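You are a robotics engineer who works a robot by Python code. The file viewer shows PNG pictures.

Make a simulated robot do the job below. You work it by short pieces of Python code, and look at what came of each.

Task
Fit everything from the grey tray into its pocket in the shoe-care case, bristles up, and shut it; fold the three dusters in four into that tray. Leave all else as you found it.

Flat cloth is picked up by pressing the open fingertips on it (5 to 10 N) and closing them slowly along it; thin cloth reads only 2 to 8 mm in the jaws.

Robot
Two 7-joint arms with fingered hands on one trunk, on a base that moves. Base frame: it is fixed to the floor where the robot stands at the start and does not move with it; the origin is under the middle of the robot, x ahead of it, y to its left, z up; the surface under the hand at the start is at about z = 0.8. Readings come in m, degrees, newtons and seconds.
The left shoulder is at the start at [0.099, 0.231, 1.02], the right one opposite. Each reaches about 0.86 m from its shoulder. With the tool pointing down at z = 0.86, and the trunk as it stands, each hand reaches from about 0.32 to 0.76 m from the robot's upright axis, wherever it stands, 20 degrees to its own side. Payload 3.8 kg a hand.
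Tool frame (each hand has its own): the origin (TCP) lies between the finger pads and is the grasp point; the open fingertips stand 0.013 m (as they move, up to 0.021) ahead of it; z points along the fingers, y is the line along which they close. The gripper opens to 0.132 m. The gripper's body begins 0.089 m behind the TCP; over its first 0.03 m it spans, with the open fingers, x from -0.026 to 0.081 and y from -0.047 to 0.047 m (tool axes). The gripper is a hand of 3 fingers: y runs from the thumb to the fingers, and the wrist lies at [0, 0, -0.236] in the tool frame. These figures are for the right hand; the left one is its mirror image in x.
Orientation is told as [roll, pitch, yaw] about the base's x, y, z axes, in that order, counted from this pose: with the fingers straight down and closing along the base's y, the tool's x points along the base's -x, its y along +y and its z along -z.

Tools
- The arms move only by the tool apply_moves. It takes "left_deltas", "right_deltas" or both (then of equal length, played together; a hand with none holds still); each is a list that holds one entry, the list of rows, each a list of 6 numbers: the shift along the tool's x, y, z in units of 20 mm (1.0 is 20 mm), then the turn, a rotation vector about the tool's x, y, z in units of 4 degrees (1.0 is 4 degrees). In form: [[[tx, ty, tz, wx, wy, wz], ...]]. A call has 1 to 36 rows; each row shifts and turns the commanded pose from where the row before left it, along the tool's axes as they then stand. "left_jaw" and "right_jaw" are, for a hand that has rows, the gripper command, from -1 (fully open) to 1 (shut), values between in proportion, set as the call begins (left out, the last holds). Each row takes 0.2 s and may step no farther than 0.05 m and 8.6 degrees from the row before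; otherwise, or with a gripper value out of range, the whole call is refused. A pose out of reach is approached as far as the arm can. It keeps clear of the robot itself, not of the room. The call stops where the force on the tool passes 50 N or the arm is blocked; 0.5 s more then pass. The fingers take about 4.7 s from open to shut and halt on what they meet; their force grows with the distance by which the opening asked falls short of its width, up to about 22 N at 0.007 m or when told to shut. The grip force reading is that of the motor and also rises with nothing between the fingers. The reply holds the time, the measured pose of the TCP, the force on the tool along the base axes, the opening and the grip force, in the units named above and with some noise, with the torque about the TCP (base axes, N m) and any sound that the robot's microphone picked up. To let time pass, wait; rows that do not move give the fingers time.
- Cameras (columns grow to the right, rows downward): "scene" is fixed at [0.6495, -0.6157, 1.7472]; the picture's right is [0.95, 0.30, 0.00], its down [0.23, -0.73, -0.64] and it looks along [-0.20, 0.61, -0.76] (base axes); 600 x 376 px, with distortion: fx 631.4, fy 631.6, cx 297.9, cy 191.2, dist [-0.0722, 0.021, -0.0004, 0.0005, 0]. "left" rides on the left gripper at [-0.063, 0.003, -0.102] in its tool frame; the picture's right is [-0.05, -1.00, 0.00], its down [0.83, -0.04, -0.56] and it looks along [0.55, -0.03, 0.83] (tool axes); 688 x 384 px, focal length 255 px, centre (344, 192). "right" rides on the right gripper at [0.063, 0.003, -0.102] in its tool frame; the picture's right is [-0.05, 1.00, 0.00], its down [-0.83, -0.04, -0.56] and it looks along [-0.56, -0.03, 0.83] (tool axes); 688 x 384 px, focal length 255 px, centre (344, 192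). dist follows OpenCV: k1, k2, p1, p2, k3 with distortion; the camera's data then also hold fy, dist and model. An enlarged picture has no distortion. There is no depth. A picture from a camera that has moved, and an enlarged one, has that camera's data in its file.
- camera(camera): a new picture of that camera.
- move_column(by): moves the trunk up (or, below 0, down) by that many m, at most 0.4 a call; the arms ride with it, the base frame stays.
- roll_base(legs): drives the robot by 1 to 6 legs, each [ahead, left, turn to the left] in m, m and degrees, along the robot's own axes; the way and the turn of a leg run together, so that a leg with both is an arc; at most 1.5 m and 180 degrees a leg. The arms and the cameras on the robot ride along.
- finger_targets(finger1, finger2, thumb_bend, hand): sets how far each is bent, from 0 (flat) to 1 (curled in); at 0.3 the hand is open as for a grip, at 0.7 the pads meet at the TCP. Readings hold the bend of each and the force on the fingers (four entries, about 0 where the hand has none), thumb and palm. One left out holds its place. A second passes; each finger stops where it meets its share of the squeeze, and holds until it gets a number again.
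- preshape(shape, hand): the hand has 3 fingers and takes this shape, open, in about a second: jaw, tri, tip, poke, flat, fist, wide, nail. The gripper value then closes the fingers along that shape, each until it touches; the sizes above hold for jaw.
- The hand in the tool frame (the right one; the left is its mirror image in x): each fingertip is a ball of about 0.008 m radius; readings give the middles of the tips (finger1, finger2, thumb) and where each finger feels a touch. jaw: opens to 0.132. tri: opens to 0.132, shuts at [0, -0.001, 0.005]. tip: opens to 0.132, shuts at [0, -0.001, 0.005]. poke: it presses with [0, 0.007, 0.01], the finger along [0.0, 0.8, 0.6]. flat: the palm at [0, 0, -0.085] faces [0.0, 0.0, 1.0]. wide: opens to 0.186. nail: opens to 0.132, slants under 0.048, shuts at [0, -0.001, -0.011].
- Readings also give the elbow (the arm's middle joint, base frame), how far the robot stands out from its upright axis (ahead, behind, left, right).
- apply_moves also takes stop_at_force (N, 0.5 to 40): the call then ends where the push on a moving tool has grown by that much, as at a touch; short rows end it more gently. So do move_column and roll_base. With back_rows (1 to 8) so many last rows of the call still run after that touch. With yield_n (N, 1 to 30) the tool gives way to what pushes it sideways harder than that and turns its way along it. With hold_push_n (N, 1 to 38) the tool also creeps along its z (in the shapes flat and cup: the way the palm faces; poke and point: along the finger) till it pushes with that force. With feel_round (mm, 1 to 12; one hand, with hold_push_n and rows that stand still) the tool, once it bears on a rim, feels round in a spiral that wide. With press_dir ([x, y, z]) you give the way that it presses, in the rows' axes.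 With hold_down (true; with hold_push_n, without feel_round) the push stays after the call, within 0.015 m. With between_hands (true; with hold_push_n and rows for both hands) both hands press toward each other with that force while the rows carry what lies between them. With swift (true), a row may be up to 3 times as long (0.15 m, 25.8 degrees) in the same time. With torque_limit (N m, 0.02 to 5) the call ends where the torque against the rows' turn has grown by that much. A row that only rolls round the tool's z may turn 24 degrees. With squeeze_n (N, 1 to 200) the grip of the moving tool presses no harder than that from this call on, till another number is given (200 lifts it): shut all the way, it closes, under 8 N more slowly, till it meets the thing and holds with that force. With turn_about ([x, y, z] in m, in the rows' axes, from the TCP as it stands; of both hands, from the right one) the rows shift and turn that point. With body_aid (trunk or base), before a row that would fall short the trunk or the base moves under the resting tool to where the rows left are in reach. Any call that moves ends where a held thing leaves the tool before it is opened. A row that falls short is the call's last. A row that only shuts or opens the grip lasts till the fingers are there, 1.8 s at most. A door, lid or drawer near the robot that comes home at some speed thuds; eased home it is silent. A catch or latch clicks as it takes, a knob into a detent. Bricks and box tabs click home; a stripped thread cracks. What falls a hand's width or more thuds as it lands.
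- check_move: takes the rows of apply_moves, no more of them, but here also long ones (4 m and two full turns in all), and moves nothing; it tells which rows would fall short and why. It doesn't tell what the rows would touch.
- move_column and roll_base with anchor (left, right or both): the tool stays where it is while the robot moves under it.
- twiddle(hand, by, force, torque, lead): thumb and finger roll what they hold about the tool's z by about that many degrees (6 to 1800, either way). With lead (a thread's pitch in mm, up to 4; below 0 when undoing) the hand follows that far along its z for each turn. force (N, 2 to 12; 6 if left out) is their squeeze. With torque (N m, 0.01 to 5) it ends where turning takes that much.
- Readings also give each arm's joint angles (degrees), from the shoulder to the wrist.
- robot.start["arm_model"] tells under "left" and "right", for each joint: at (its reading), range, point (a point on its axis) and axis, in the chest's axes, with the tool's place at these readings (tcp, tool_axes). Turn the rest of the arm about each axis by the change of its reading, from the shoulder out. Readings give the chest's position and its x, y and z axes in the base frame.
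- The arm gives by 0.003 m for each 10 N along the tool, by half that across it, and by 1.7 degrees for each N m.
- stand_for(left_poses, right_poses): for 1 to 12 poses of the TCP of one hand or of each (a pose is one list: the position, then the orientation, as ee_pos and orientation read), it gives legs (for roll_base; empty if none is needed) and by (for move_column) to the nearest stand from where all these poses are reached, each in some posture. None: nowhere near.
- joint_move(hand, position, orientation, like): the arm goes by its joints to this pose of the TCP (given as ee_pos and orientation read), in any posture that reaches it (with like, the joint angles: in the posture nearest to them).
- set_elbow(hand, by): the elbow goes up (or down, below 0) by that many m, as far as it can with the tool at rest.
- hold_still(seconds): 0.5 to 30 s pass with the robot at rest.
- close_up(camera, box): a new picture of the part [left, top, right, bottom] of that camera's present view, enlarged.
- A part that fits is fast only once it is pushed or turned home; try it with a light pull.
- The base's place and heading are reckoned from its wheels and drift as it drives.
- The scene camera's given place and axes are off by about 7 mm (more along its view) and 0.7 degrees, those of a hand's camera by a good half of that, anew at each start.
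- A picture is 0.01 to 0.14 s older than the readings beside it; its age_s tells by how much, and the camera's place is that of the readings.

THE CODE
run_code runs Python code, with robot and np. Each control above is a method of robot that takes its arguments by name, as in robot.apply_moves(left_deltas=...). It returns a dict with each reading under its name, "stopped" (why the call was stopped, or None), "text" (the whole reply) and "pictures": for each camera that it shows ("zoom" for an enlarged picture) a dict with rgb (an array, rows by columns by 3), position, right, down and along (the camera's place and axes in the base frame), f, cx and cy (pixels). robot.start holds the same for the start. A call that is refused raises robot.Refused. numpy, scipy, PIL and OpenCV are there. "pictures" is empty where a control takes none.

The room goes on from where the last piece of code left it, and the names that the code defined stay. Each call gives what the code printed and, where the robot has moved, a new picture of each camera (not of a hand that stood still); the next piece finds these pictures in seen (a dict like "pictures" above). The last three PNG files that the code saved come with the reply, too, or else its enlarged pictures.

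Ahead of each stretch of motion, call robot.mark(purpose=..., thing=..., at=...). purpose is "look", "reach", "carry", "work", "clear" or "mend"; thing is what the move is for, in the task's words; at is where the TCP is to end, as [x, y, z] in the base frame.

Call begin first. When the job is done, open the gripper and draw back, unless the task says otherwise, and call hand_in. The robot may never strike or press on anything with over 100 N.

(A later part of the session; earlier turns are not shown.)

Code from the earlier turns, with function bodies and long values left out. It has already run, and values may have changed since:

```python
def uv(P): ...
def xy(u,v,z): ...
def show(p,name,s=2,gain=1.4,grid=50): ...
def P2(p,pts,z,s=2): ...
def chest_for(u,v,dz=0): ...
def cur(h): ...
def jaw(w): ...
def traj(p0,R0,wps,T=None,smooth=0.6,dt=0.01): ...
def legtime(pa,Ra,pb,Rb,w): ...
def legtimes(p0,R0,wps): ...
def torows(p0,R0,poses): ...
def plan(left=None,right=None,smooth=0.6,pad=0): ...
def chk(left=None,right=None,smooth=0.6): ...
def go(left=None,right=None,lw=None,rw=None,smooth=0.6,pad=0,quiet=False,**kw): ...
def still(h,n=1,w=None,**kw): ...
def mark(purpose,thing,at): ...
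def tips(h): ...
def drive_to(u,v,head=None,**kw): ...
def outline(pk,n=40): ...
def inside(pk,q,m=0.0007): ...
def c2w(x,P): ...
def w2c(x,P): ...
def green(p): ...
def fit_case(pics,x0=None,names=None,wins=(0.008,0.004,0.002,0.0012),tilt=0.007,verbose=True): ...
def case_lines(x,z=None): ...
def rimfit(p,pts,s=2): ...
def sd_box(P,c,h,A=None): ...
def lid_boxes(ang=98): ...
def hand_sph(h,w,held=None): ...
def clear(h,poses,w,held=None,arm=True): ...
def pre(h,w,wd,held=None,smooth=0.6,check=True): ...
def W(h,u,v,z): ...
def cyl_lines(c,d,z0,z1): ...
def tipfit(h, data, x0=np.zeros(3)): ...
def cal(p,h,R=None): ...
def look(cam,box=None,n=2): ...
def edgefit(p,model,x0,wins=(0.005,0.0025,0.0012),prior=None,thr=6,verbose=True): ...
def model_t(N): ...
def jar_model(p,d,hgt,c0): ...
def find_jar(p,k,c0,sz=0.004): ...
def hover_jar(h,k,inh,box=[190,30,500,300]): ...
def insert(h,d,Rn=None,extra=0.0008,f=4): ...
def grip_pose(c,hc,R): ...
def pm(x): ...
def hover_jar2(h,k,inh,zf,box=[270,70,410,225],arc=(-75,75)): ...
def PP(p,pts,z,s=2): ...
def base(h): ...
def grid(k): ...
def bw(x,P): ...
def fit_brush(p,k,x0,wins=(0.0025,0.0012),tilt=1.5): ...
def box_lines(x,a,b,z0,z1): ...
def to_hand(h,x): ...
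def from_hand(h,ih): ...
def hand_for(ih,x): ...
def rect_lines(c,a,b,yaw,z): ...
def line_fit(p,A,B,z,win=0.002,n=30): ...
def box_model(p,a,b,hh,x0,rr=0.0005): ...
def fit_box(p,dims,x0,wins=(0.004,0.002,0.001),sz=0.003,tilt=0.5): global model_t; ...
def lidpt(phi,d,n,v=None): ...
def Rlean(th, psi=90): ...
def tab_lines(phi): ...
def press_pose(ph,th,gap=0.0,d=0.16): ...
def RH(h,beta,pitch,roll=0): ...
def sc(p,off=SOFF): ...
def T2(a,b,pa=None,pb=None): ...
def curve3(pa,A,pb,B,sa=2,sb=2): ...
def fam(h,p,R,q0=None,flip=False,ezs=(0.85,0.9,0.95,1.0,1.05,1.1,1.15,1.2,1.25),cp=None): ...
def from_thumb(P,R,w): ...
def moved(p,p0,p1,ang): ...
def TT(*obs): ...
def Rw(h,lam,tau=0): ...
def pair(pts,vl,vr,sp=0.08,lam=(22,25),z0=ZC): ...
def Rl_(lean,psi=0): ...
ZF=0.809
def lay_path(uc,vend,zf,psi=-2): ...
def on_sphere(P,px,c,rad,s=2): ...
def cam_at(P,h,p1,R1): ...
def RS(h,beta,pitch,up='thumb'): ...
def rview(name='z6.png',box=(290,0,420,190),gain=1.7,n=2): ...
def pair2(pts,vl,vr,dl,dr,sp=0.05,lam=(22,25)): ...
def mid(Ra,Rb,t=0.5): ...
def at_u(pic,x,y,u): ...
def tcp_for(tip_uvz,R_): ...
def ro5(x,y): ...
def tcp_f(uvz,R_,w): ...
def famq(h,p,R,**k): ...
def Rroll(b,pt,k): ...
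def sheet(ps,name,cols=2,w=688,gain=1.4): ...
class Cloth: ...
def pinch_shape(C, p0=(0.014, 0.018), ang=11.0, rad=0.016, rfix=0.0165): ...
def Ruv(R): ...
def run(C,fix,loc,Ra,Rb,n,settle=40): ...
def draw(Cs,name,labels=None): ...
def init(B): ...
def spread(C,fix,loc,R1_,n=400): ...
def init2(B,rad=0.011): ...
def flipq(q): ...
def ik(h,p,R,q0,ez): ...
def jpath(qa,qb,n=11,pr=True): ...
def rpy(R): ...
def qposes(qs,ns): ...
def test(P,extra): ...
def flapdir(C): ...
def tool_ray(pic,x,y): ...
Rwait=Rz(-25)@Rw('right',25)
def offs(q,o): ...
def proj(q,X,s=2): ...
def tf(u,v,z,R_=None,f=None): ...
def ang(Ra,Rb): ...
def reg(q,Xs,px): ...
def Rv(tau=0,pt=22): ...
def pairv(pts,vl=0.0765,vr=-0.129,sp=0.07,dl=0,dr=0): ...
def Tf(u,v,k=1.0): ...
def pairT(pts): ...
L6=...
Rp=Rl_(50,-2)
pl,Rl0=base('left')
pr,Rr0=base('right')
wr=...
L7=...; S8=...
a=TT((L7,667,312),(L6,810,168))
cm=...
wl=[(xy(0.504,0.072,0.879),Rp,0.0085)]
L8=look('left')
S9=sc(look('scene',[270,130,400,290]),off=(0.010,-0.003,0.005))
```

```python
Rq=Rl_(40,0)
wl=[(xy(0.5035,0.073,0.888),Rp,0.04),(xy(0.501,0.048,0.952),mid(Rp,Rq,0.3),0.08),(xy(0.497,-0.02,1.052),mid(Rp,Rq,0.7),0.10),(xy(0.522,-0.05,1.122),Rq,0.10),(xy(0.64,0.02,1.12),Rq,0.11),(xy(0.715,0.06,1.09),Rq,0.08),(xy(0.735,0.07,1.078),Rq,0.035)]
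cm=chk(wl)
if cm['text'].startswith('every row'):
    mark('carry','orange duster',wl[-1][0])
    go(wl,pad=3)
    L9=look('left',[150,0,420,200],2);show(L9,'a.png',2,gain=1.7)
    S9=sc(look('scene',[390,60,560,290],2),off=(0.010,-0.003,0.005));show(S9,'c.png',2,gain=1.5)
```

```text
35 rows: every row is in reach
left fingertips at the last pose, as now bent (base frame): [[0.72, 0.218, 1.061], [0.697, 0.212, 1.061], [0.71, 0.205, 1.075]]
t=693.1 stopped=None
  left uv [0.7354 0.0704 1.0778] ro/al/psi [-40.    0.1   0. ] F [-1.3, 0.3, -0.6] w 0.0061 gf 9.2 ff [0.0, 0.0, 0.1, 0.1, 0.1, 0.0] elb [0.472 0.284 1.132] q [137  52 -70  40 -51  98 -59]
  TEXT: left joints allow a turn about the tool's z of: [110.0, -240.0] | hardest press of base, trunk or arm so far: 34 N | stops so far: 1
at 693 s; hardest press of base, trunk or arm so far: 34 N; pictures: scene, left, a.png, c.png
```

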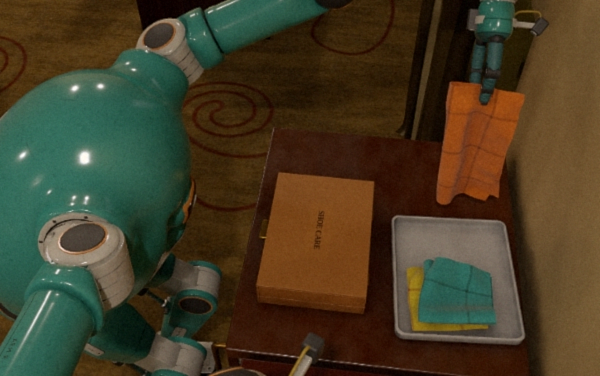

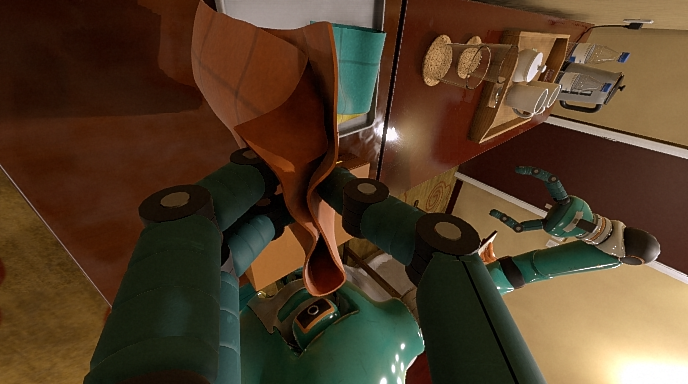

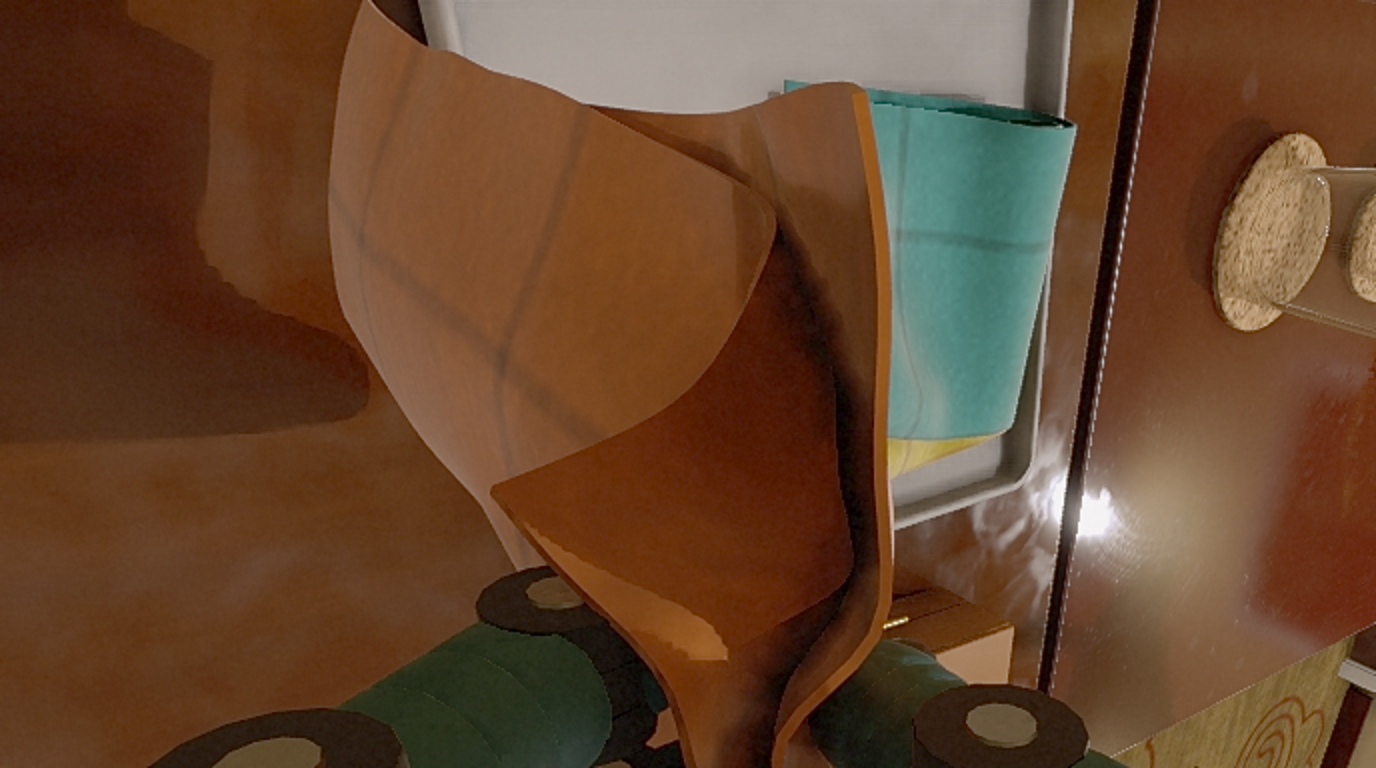

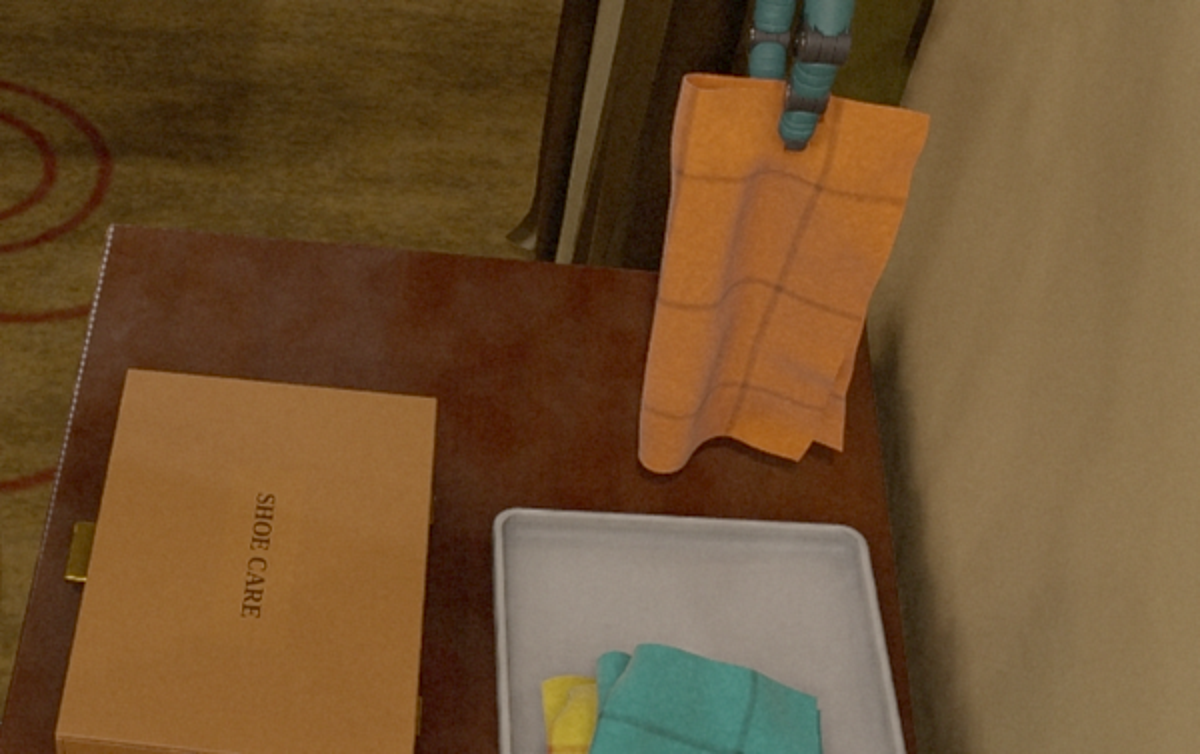

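```python
p,R=cur('left')
L10=look('left',None,2);show(L10,'a.png',2,gain=1.7)
S10=sc(look('scene',[425,140,525,220],3),off=(0.010,-0.003,0.005));show(S10,'c.png',2,gain=1.5)
print('inner stripe at far edge',TT((L9,420,46),(S9,846,399)))
print('inner mid stripe at far edge',TT((L9,586,103),(S9,864,319)))
print('top corner outer',TT((L9,862,92),(S9,929,116)))
for z in (0.835,0.85,0.865): print(z,P2(S9,[(640,460),(662,473),(718,436),(798,462),(843,451)],z).round(3).tolist())
```

```text
inner stripe at far edge (array([0.8023, 0.0562, 0.8988]), [0.0017, 0.0017], array([-0.0672,  0.1041,  0.1462]))
inner mid stripe at far edge (array([0.7953, 0.0524, 0.9664]), [0.0014, 0.0014], array([-0.0601,  0.0577,  0.0968]))
top corner outer (array([0.8005, 0.0824, 1.0816]), [0.0016, 0.0016], array([-0.0651,  0.0067, -0.0107]))
0.835 [[0.701, 0.051, 0.835], [0.714, 0.043, 0.835], [0.747, 0.075, 0.835], [0.792, 0.061, 0.835], [0.819, 0.073, 0.835]]
0.85 [[0.699, 0.039, 0.85], [0.711, 0.031, 0.85], [0.744, 0.062, 0.85], [0.788, 0.049, 0.85], [0.814, 0.06, 0.85]]
0.865 [[0.696, 0.026, 0.865], [0.708, 0.018, 0.865], [0.74, 0.049, 0.865], [0.784, 0.036, 0.865], [0.81, 0.047, 0.865]]
at 693 s; hardest press of base, trunk or arm so far: 34 N; pictures: a.png, c.png
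```

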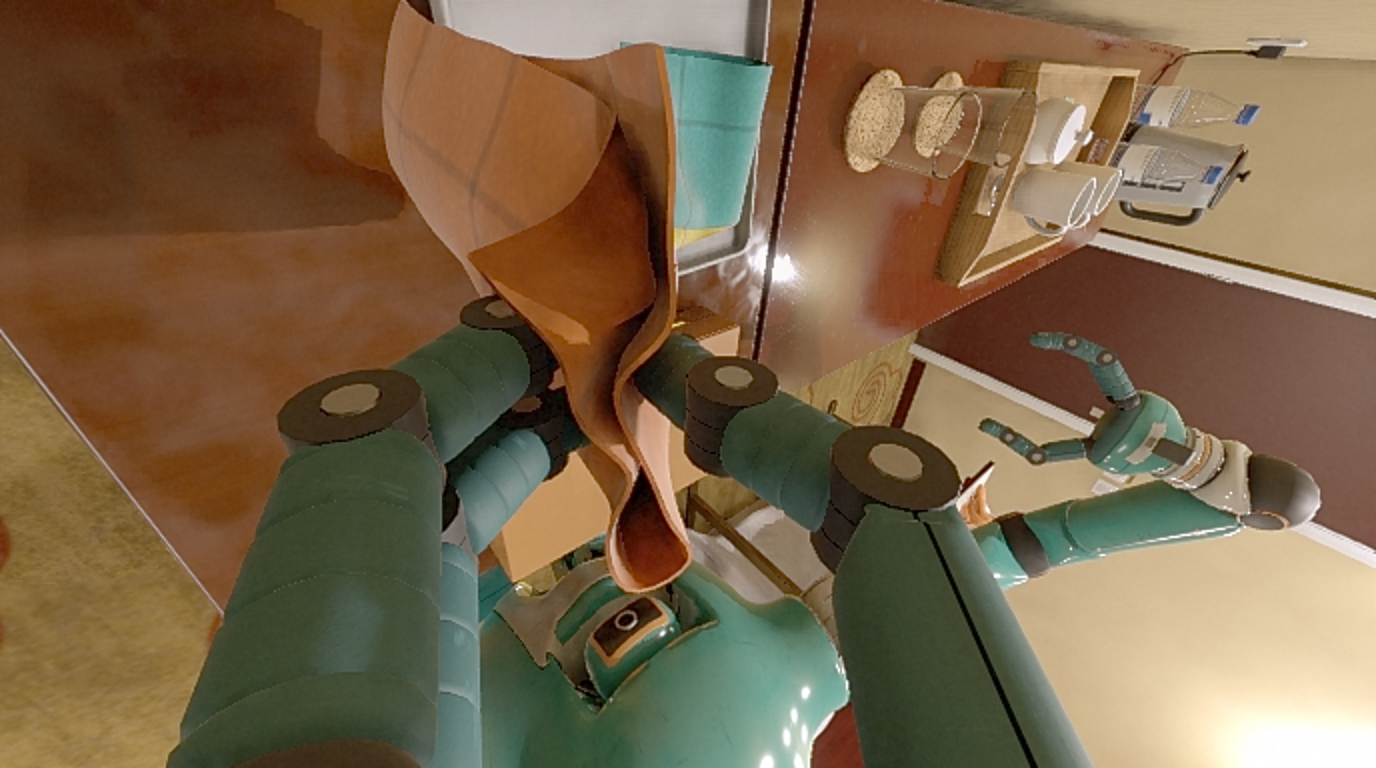

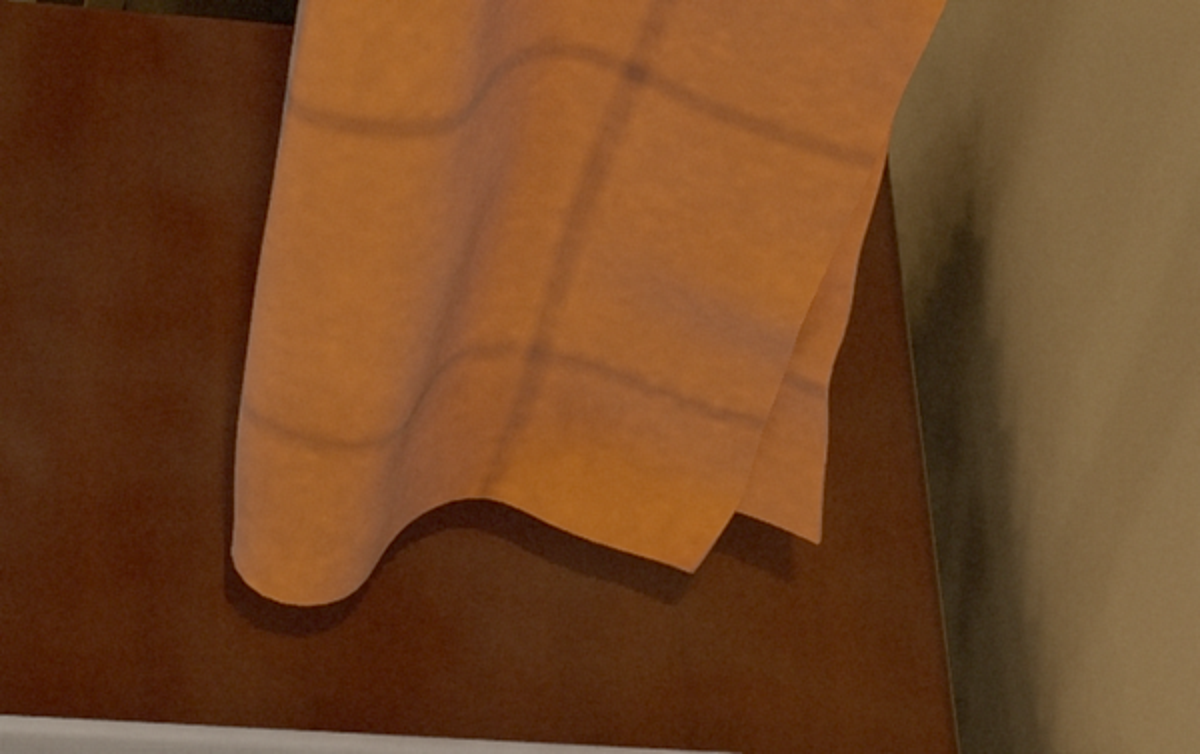

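```python
Rq3=Rl_(40,3)
pts=[(0.073,0.232,0.04),(0.035,0.223,0.05),(0.005,0.211,0.05),(-0.022,0.197,0.05),(-0.045,0.181,0.05),(-0.072,0.160,0.05),(-0.095,0.140,0.05),(-0.111,0.124,0.05)]
wl=[(xy(0.7235-0.05*(v-0.073),v,ZF+h),Rq3,s) for v,h,s in pts]
cm=chk(wl)
if cm['text'].startswith('every row'):
    mark('work','orange duster (second fold, in the tray)',wl[-1][0])
    go(wl,pad=1,smooth=0.4)
    L9=look('left');show(L9,'a.png',2,gain=1.6)
    Z1=sc(look('scene',[395,195,535,325],3),off=(0.010,-0.003,0.005));show(Z1,'c.png',2,gain=1.5)
```

```text
30 rows: every row is in reach
left fingertips at the last pose, as now bent (base frame): [[0.749, 0.038, 0.917], [0.726, 0.031, 0.919], [0.74, 0.025, 0.931]]
t=699.4 stopped=None
  left uv [ 0.7329 -0.1117  0.9337] ro/al/psi [-40.2  -0.1   2.7] F [-1.4, 0.5, -0.4] w 0.0061 gf 9.2 ff [0.0, 0.0, 0.0, 0.0, 0.0, 0.1] elb [0.501 0.233 1.067] q [127  41 -74  59 -57  68 -44]
  TEXT: left joints allow a turn about the tool's z of: [130.0, -250.0] | hardest press of base, trunk or arm so far: 34 N | stops so far: 1
at 699 s; hardest press of base, trunk or arm so far: 34 N; pictures: scene, left, a.png, c.png
```

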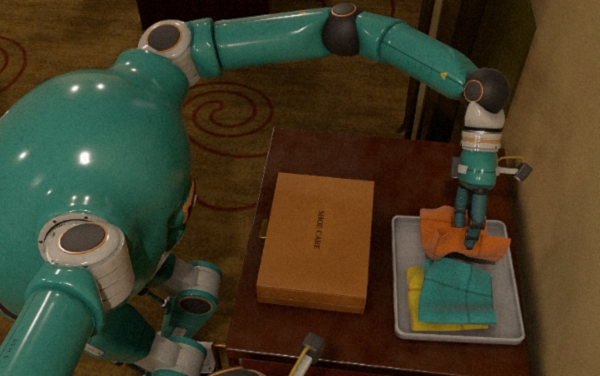

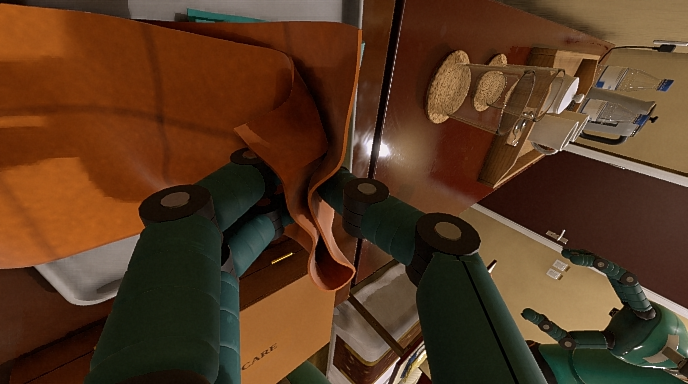

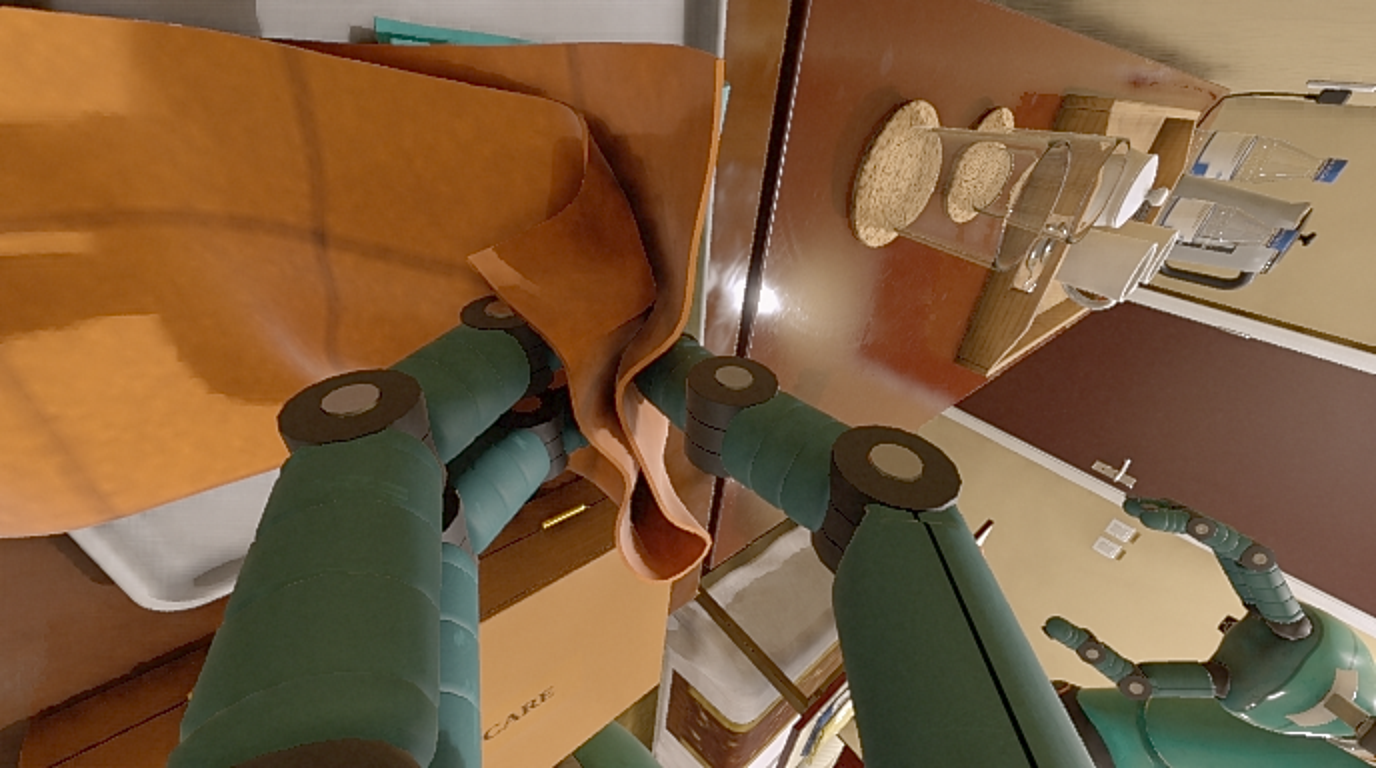

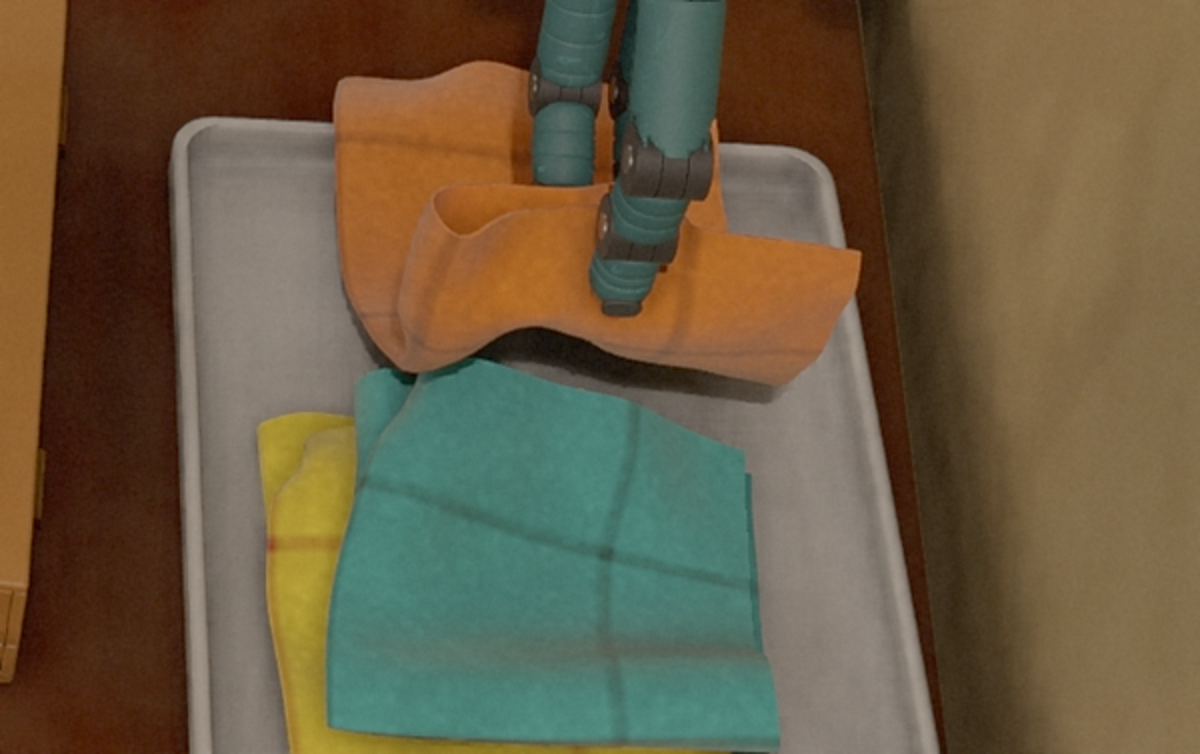

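```python
p,R=cur('left')
print('near stripe',TT((L9,112,514),(Z1,337,141)))
for z in (0.825,0.835,0.845): print(z,P2(Z1,[(336,85),(410,80),(485,61),(525,70),(715,122),(722,200),(340,142),(525,159)],z).round(3).tolist())
print('mid stripe far edge',TT((L9,289,44),(Z1,770,385)))
```

```text
near stripe (array([0.6717, 0.0072, 0.8284]), [0.0, 0.0], array([0.0556, 0.1609, 0.0018]))
0.825 [[0.672, 0.033, 0.825], [0.696, 0.038, 0.825], [0.72, 0.05, 0.825], [0.733, 0.047, 0.825], [0.794, 0.033, 0.825], [0.794, 0.002, 0.825], [0.673, 0.01, 0.825], [0.732, 0.01, 0.825]]
0.835 [[0.67, 0.025, 0.835], [0.694, 0.03, 0.835], [0.719, 0.041, 0.835], [0.731, 0.039, 0.835], [0.791, 0.025, 0.835], [0.791, -0.006, 0.835], [0.672, 0.002, 0.835], [0.73, 0.002, 0.835]]
0.845 [[0.669, 0.017, 0.845], [0.692, 0.022, 0.845], [0.717, 0.033, 0.845], [0.729, 0.031, 0.845], [0.789, 0.017, 0.845], [0.789, -0.014, 0.845], [0.67, -0.006, 0.845], [0.728, -0.006, 0.845]]
mid stripe far edge (array([ 0.7966, -0.0684,  0.8285]), [0.007, 0.007], array([-0.0655,  0.0988,  0.0544]))
at 699 s; hardest press of base, trunk or arm so far: 34 N; pictures: none, as the robot has not moved
```

```python
wl=[(xy(0.735,-0.116,ZF+0.168),Rq3,0.035)]
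cm=chk(wl)
if cm['text'].startswith('every row'):
    mark('work','orange duster (second fold, in the tray)',wl[-1][0])
    go(wl,pad=1,smooth=0.4)
    L9=look('left');show(L9,'a.png',2,gain=1.6)
    Z1=sc(look('scene',[395,195,535,325],3),off=(0.010,-0.003,0.005));show(Z1,'c.png',2,gain=1.5)
```

```text
10 rows: every row is in reach
left fingertips at the last pose, as now bent (base frame): [[0.752, 0.035, 0.961], [0.729, 0.028, 0.962], [0.743, 0.021, 0.974]]
t=701.5 stopped=None
  left uv [ 0.7347 -0.1161  0.9769] ro/al/psi [-40.3  -0.1   3.1] F [-1.3, 0.4, -0.8] w 0.0061 gf 8.8 ff [0.1, 0.1, 0.0, 0.0, 0.0, 0.0] elb [0.499 0.219 1.088] q [132  39 -73  54 -56  73 -44]
  TEXT: left joints allow a turn about the tool's z of: [130.0, -240.0] | hardest press of base, trunk or arm so far: 34 N | stops so far: 1
at 702 s; hardest press of base, trunk or arm so far: 34 N; pictures: scene, left, a.png, c.png
```

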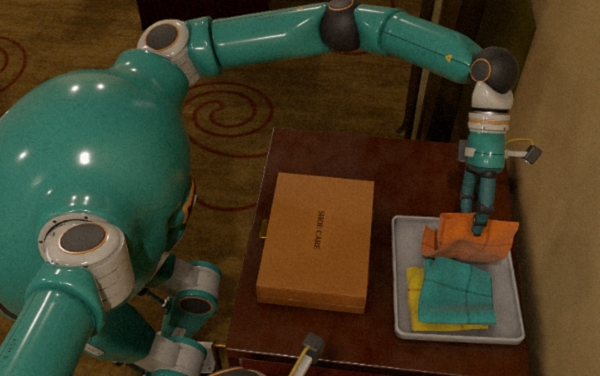

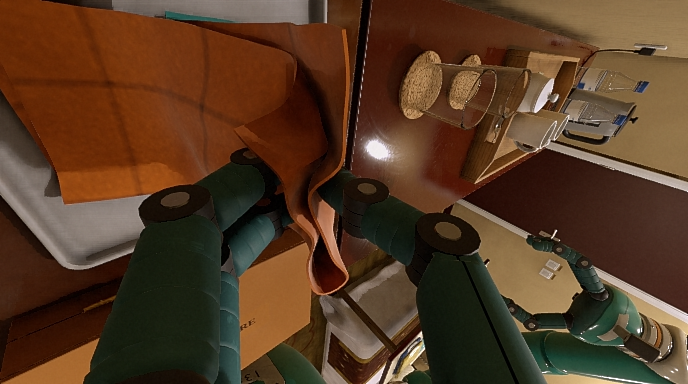

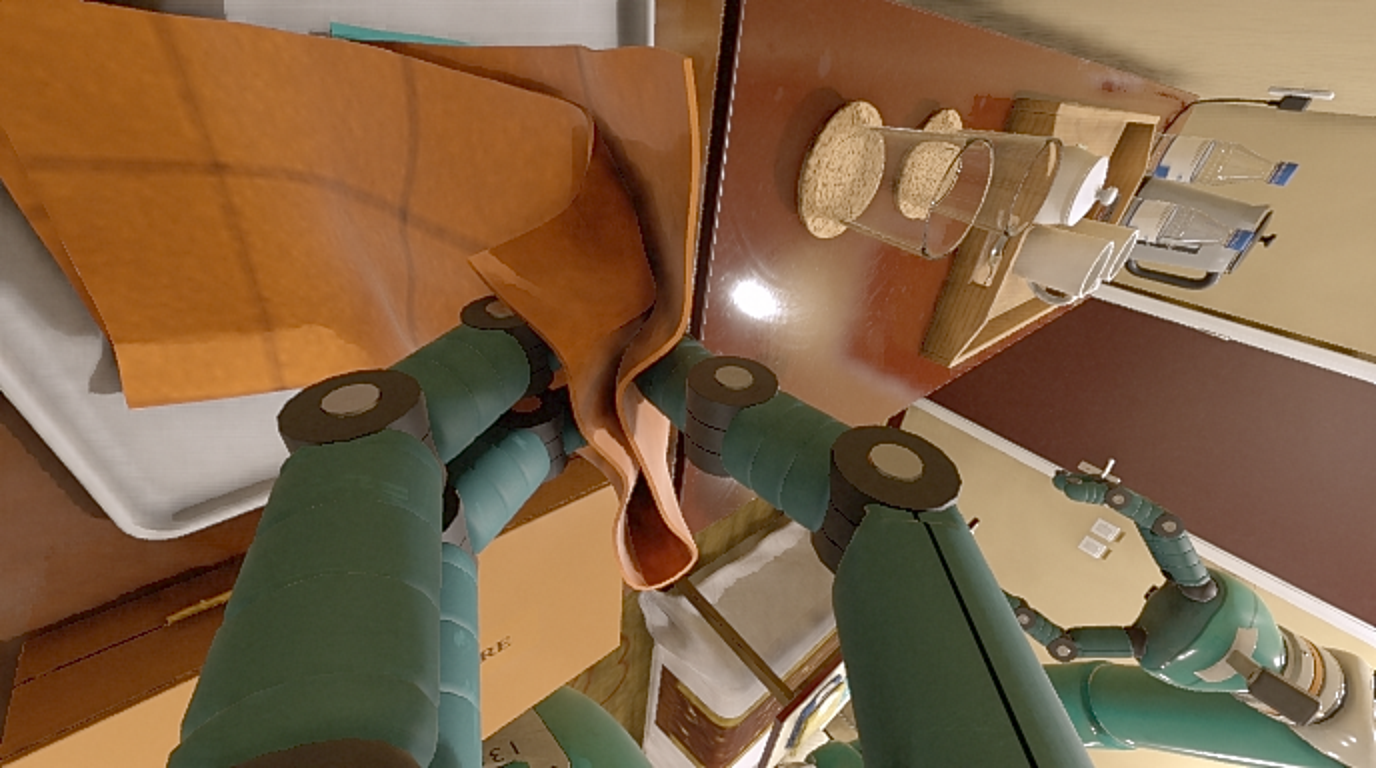

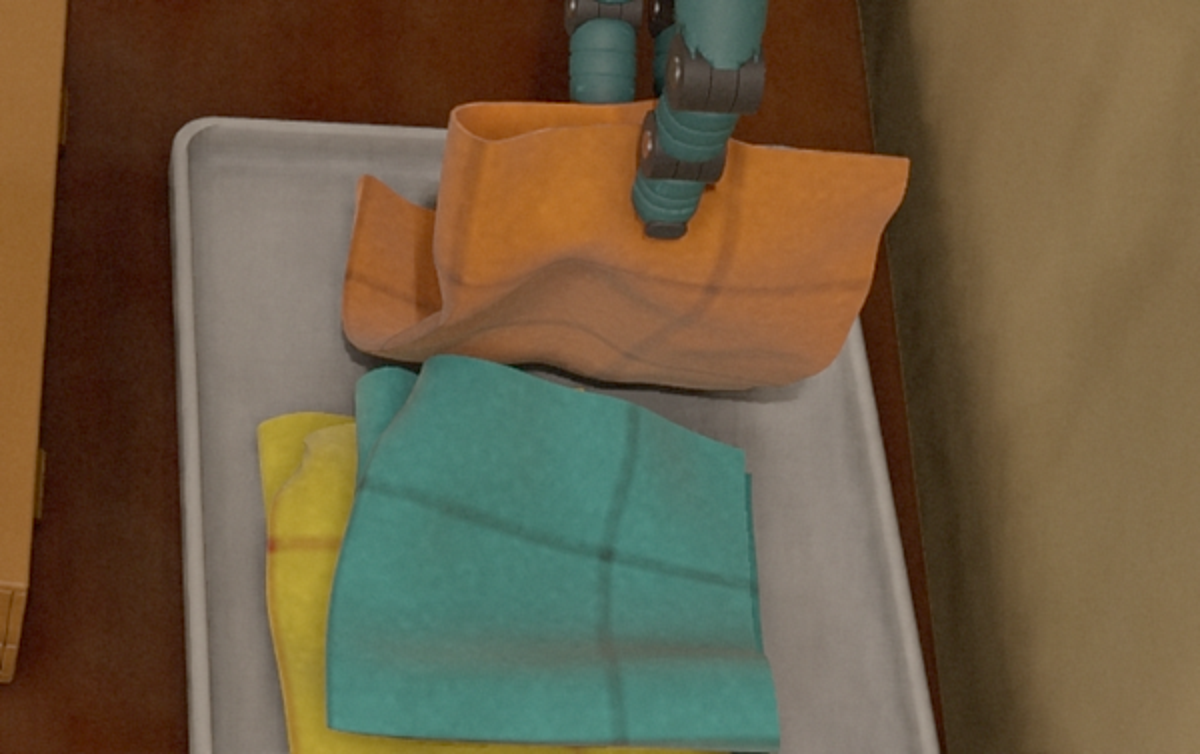

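```python
p,R=cur('left')
print('near corner',TT((L9,128,408),(Z1,365,175)))
print('near stripe',TT((L9,284,388),(Z1,345,276)))
print('end edge inner',P2(L9,[(105,325),(65,245),(22,168),(0,125)],0.814).round(4).tolist())
print('end edge outer',P2(L9,[(100,328),(45,248),(0,180)],0.811).round(4).tolist())
print('cross',P2(L9,[(220,170)],0.815),'far edge',P2(L9,[(85,0),(152,12)],0.815))
print('rim',P2(L9,[(0,385),(128,535)],0.823))
```

```text
near corner (array([ 0.6809, -0.0028,  0.8256]), [0.0004, 0.0004], array([0.0479, 0.1863, 0.0403]))
near stripe (array([ 0.6747, -0.0441,  0.8257]), [0.0001, 0.0001], array([0.0563, 0.1551, 0.0666]))
end edge inner [[0.7059, -0.0055, 0.814], [0.7324, -0.0064, 0.814], [0.7543, -0.0063, 0.814], [0.7651, -0.0066, 0.814]]
end edge outer [[0.704, -0.0036, 0.811], [0.7312, -0.0016, 0.811], [0.7507, -0.0005, 0.811]]
cross [[ 0.7527 -0.0485  0.815 ]] far edge [[ 0.7959 -0.0335  0.815 ]
 [ 0.7948 -0.0462  0.815 ]]
rim [[0.6957 0.0197 0.823 ]
 [0.628  0.0155 0.823 ]]
at 702 s; hardest press of base, trunk or arm so far: 34 N; pictures: none, as the robot has not moved
```

```python
wl=[(xy(0.7355,-0.126,ZF+0.143),Rq3,0.04),(xy(0.736,-0.132,ZF+0.120),Rq3,0.035)]
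cm=chk(wl)
if cm['text'].startswith('every row'):
    mark('work','orange duster (second fold, in the tray)',wl[-1][0])
    go(wl,pad=1,smooth=0.4)
    L9=look('left');show(L9,'a.png',2,gain=1.6)
    Z1=sc(look('scene',[395,195,535,325],3),off=(0.010,-0.003,0.005));show(Z1,'c.png',2,gain=1.5)
```

```text
10 rows: every row is in reach
left fingertips at the last pose, as now bent (base frame): [[0.756, 0.019, 0.913], [0.733, 0.012, 0.914], [0.747, 0.006, 0.926]]
t=703.6 stopped=None
  left uv [ 0.7356 -0.1317  0.9294] ro/al/psi [-39.8   0.4   3.2] F [-1.3, 0.4, -0.5] w 0.0061 gf 9.1 ff [0.0, 0.0, 0.1, 0.0, 0.0, 0.0] elb [0.503 0.211 1.069] q [129  37 -76  55 -56  68 -44]
  TEXT: left joints allow a turn about the tool's z of: [130.0, -250.0] | hardest press of base, trunk or arm so far: 34 N | stops so far: 1
at 704 s; hardest press of base, trunk or arm so far: 34 N; pictures: scene, left, a.png, c.png
```

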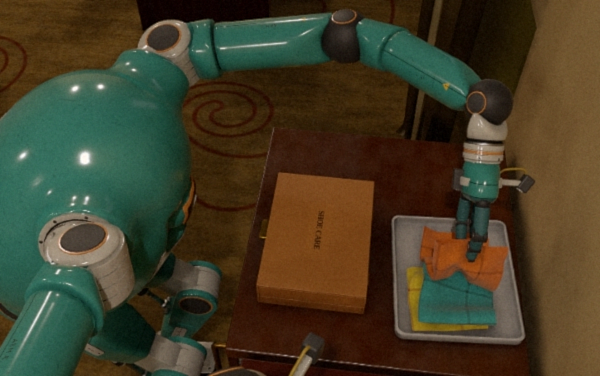

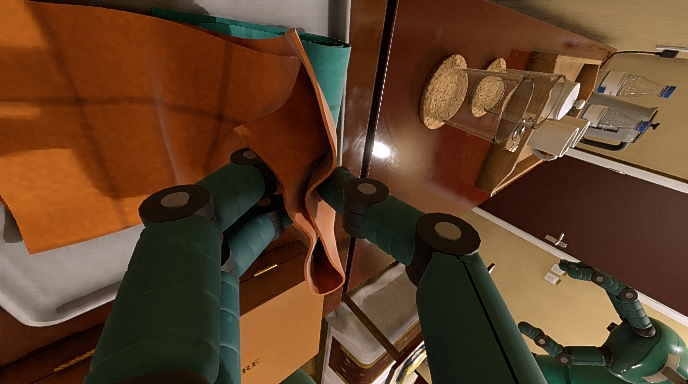

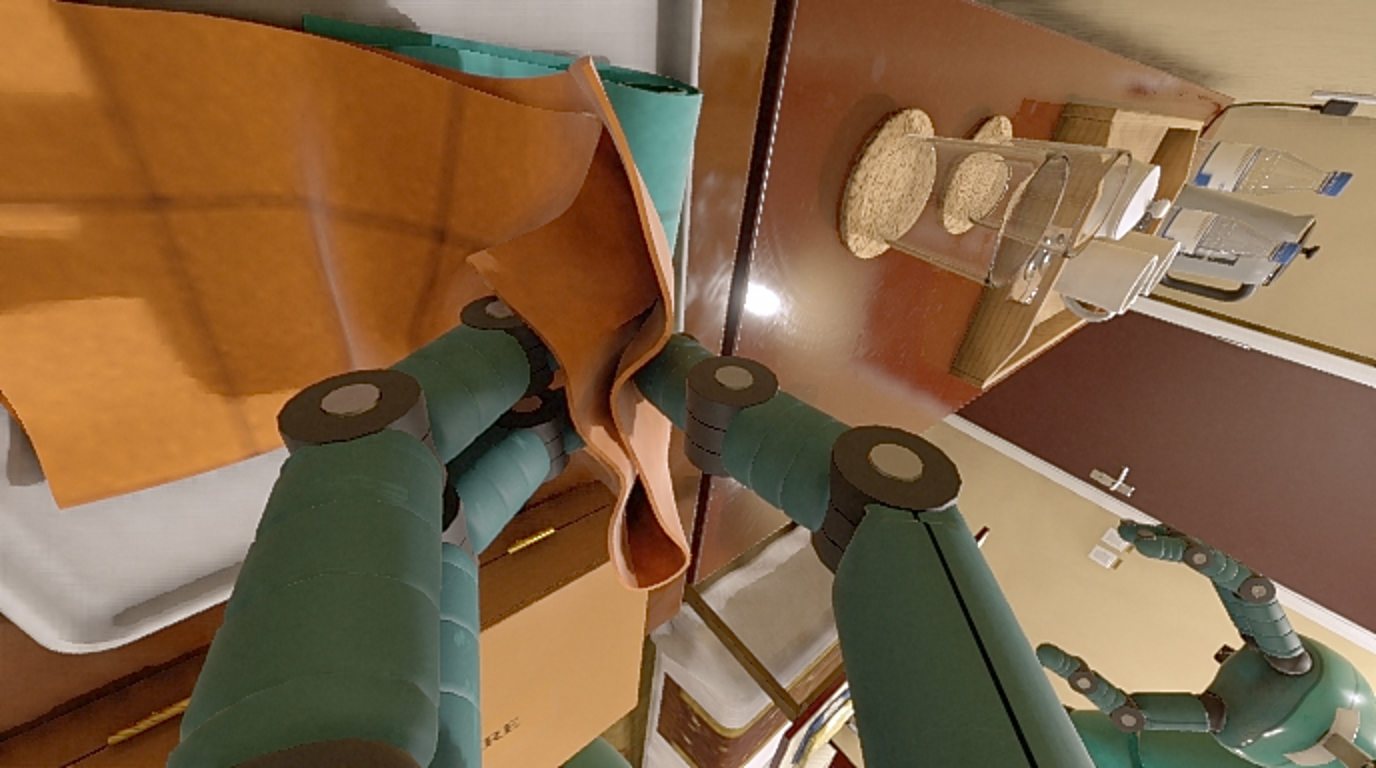

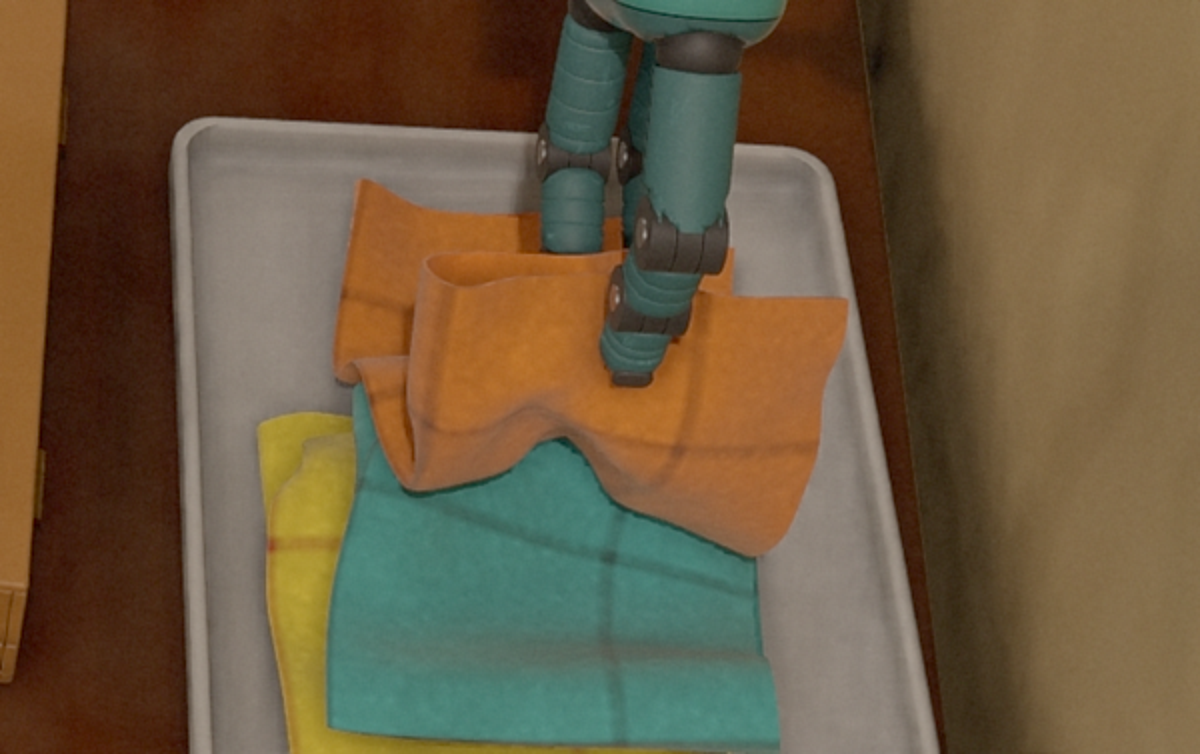

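```python
p,R=cur('left')
for z in (0.83,0.84,0.85):
    print(z,'bend',P2(Z1,[(412,490),(490,477),(560,438),(630,510),(755,555)],z).round(3).tolist())
    print(z,'mid stripe',P2(L9,[(460,88),(455,160),(440,235),(425,290),(412,350)],z).round(3).tolist())
    print(z,'step',P2(L9,[(310,160),(325,260),(350,350)],z).round(3).tolist())
print('near corner',TT((L9,59,509),(Z1,362,180)))
print('near stripe',TT((L9,255,455),(Z1,342,293)))
Z2=sc(look('scene',[410,240,470,295],4),off=(0.010,-0.003,0.005));show(Z2,'c.png',2,gain=1.6)
```

```text
0.83 bend [[0.694, -0.123, 0.83], [0.717, -0.116, 0.83], [0.739, -0.099, 0.83], [0.758, -0.122, 0.83], [0.794, -0.133, 0.83]]
0.83 mid stripe [[0.785, -0.122, 0.83], [0.765, -0.118, 0.83], [0.743, -0.111, 0.83], [0.726, -0.103, 0.83], [0.705, -0.096, 0.83]]
0.83 step [[0.766, -0.082, 0.83], [0.739, -0.079, 0.83], [0.71, -0.079, 0.83]]
0.84 bend [[0.692, -0.13, 0.84], [0.715, -0.122, 0.84], [0.736, -0.106, 0.84], [0.756, -0.129, 0.84], [0.791, -0.14, 0.84]]
0.84 mid stripe [[0.785, -0.119, 0.84], [0.767, -0.115, 0.84], [0.746, -0.108, 0.84], [0.73, -0.101, 0.84], [0.711, -0.094, 0.84]]
0.84 step [[0.768, -0.081, 0.84], [0.743, -0.078, 0.84], [0.715, -0.078, 0.84]]
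0.85 bend [[0.691, -0.136, 0.85], [0.713, -0.129, 0.85], [0.734, -0.113, 0.85], [0.753, -0.135, 0.85], [0.788, -0.146, 0.85]]
0.85 mid stripe [[0.786, -0.116, 0.85], [0.769, -0.112, 0.85], [0.749, -0.105, 0.85], [0.734, -0.099, 0.85], [0.716, -0.092, 0.85]]
0.85 step [[0.77, -0.079, 0.85], [0.746, -0.077, 0.85], [0.72, -0.077, 0.85]]
near corner (array([ 0.6799, -0.0053,  0.8261]), [0.0004, 0.0004], array([ 0.0478,  0.1656, -0.0031]))
near stripe (array([ 0.6747, -0.046 ,  0.8193]), [0.0001, 0.0001], array([0.0552, 0.1391, 0.0279]))
at 704 s; hardest press of base, trunk or arm so far: 34 N; pictures: c.png
```

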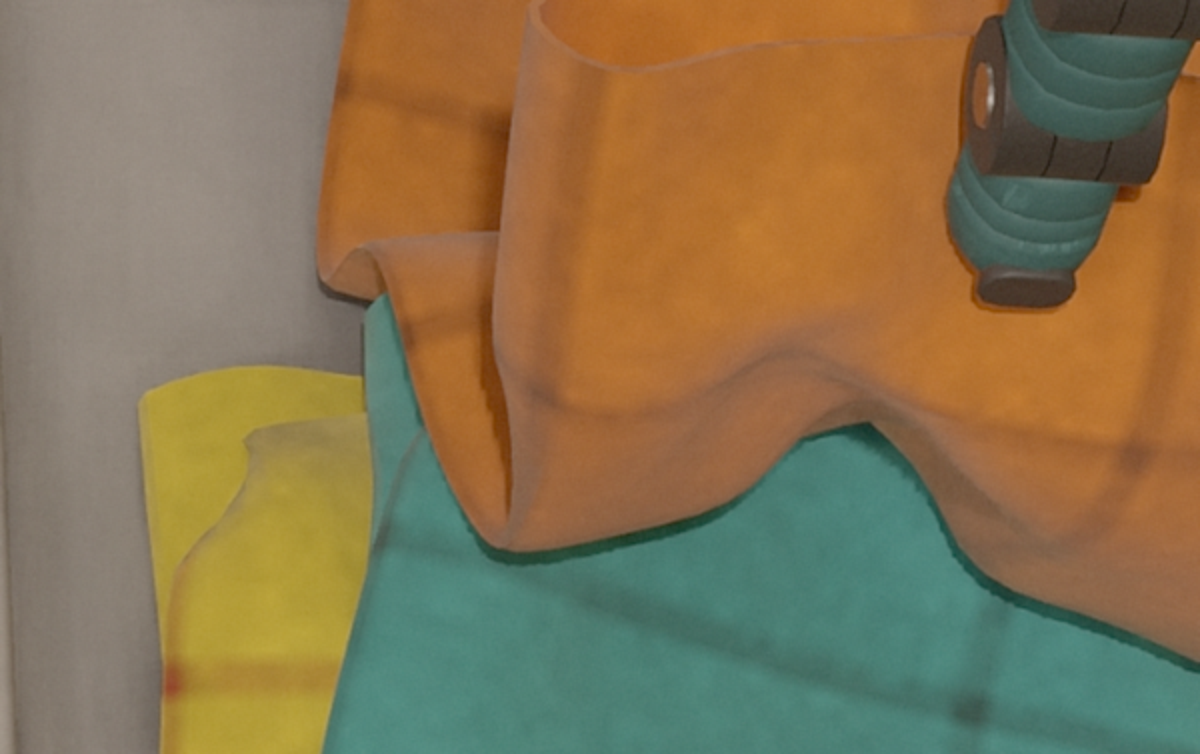

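```python
Rf=Rl_(35,1)
pts=[(0.735,-0.106,0.120,0.2),(0.734,-0.076,0.102,0.5),(0.733,-0.051,0.073,0.8),(0.7325,-0.039,0.046,1.0)]
wl=[(xy(a,b,ZF+h),mid(Rq3,Rf,t),0.045) for a,b,h,t in pts]
cm=chk(wl)
if cm['text'].startswith('every row'):
    mark('work','orange duster (second fold, in the tray)',wl[-1][0])
    go(wl,pad=1)
    L9=look('left');show(L9,'a.png',2,gain=1.7)
    Z1=sc(look('scene',[395,195,535,325],3),off=(0.010,-0.003,0.005));show(Z1,'c.png',2,gain=1.5)
```

```text
18 rows: every row is in reach
left fingertips at the last pose, as now bent (base frame): [[0.737, 0.111, 0.84], [0.714, 0.105, 0.841], [0.728, 0.097, 0.852]]
t=707.5 stopped=None
  left uv [ 0.733  -0.0389  0.8543] ro/al/psi [-34.8  -0.3   0.8] F [-1.0, 0.2, -0.4] w 0.0061 gf 9.2 ff [0.0, 0.0, 0.1, 0.1, 0.1, 0.0] elb [0.496 0.281 1.038] q [121  48 -77  65 -60  68 -50]
  TEXT: left joints allow a turn about the tool's z of: [120.0, -260.0] | hardest press of base, trunk or arm so far: 34 N | stops so far: 1
at 708 s; hardest press of base, trunk or arm so far: 34 N; pictures: scene, left, a.png, c.png
```

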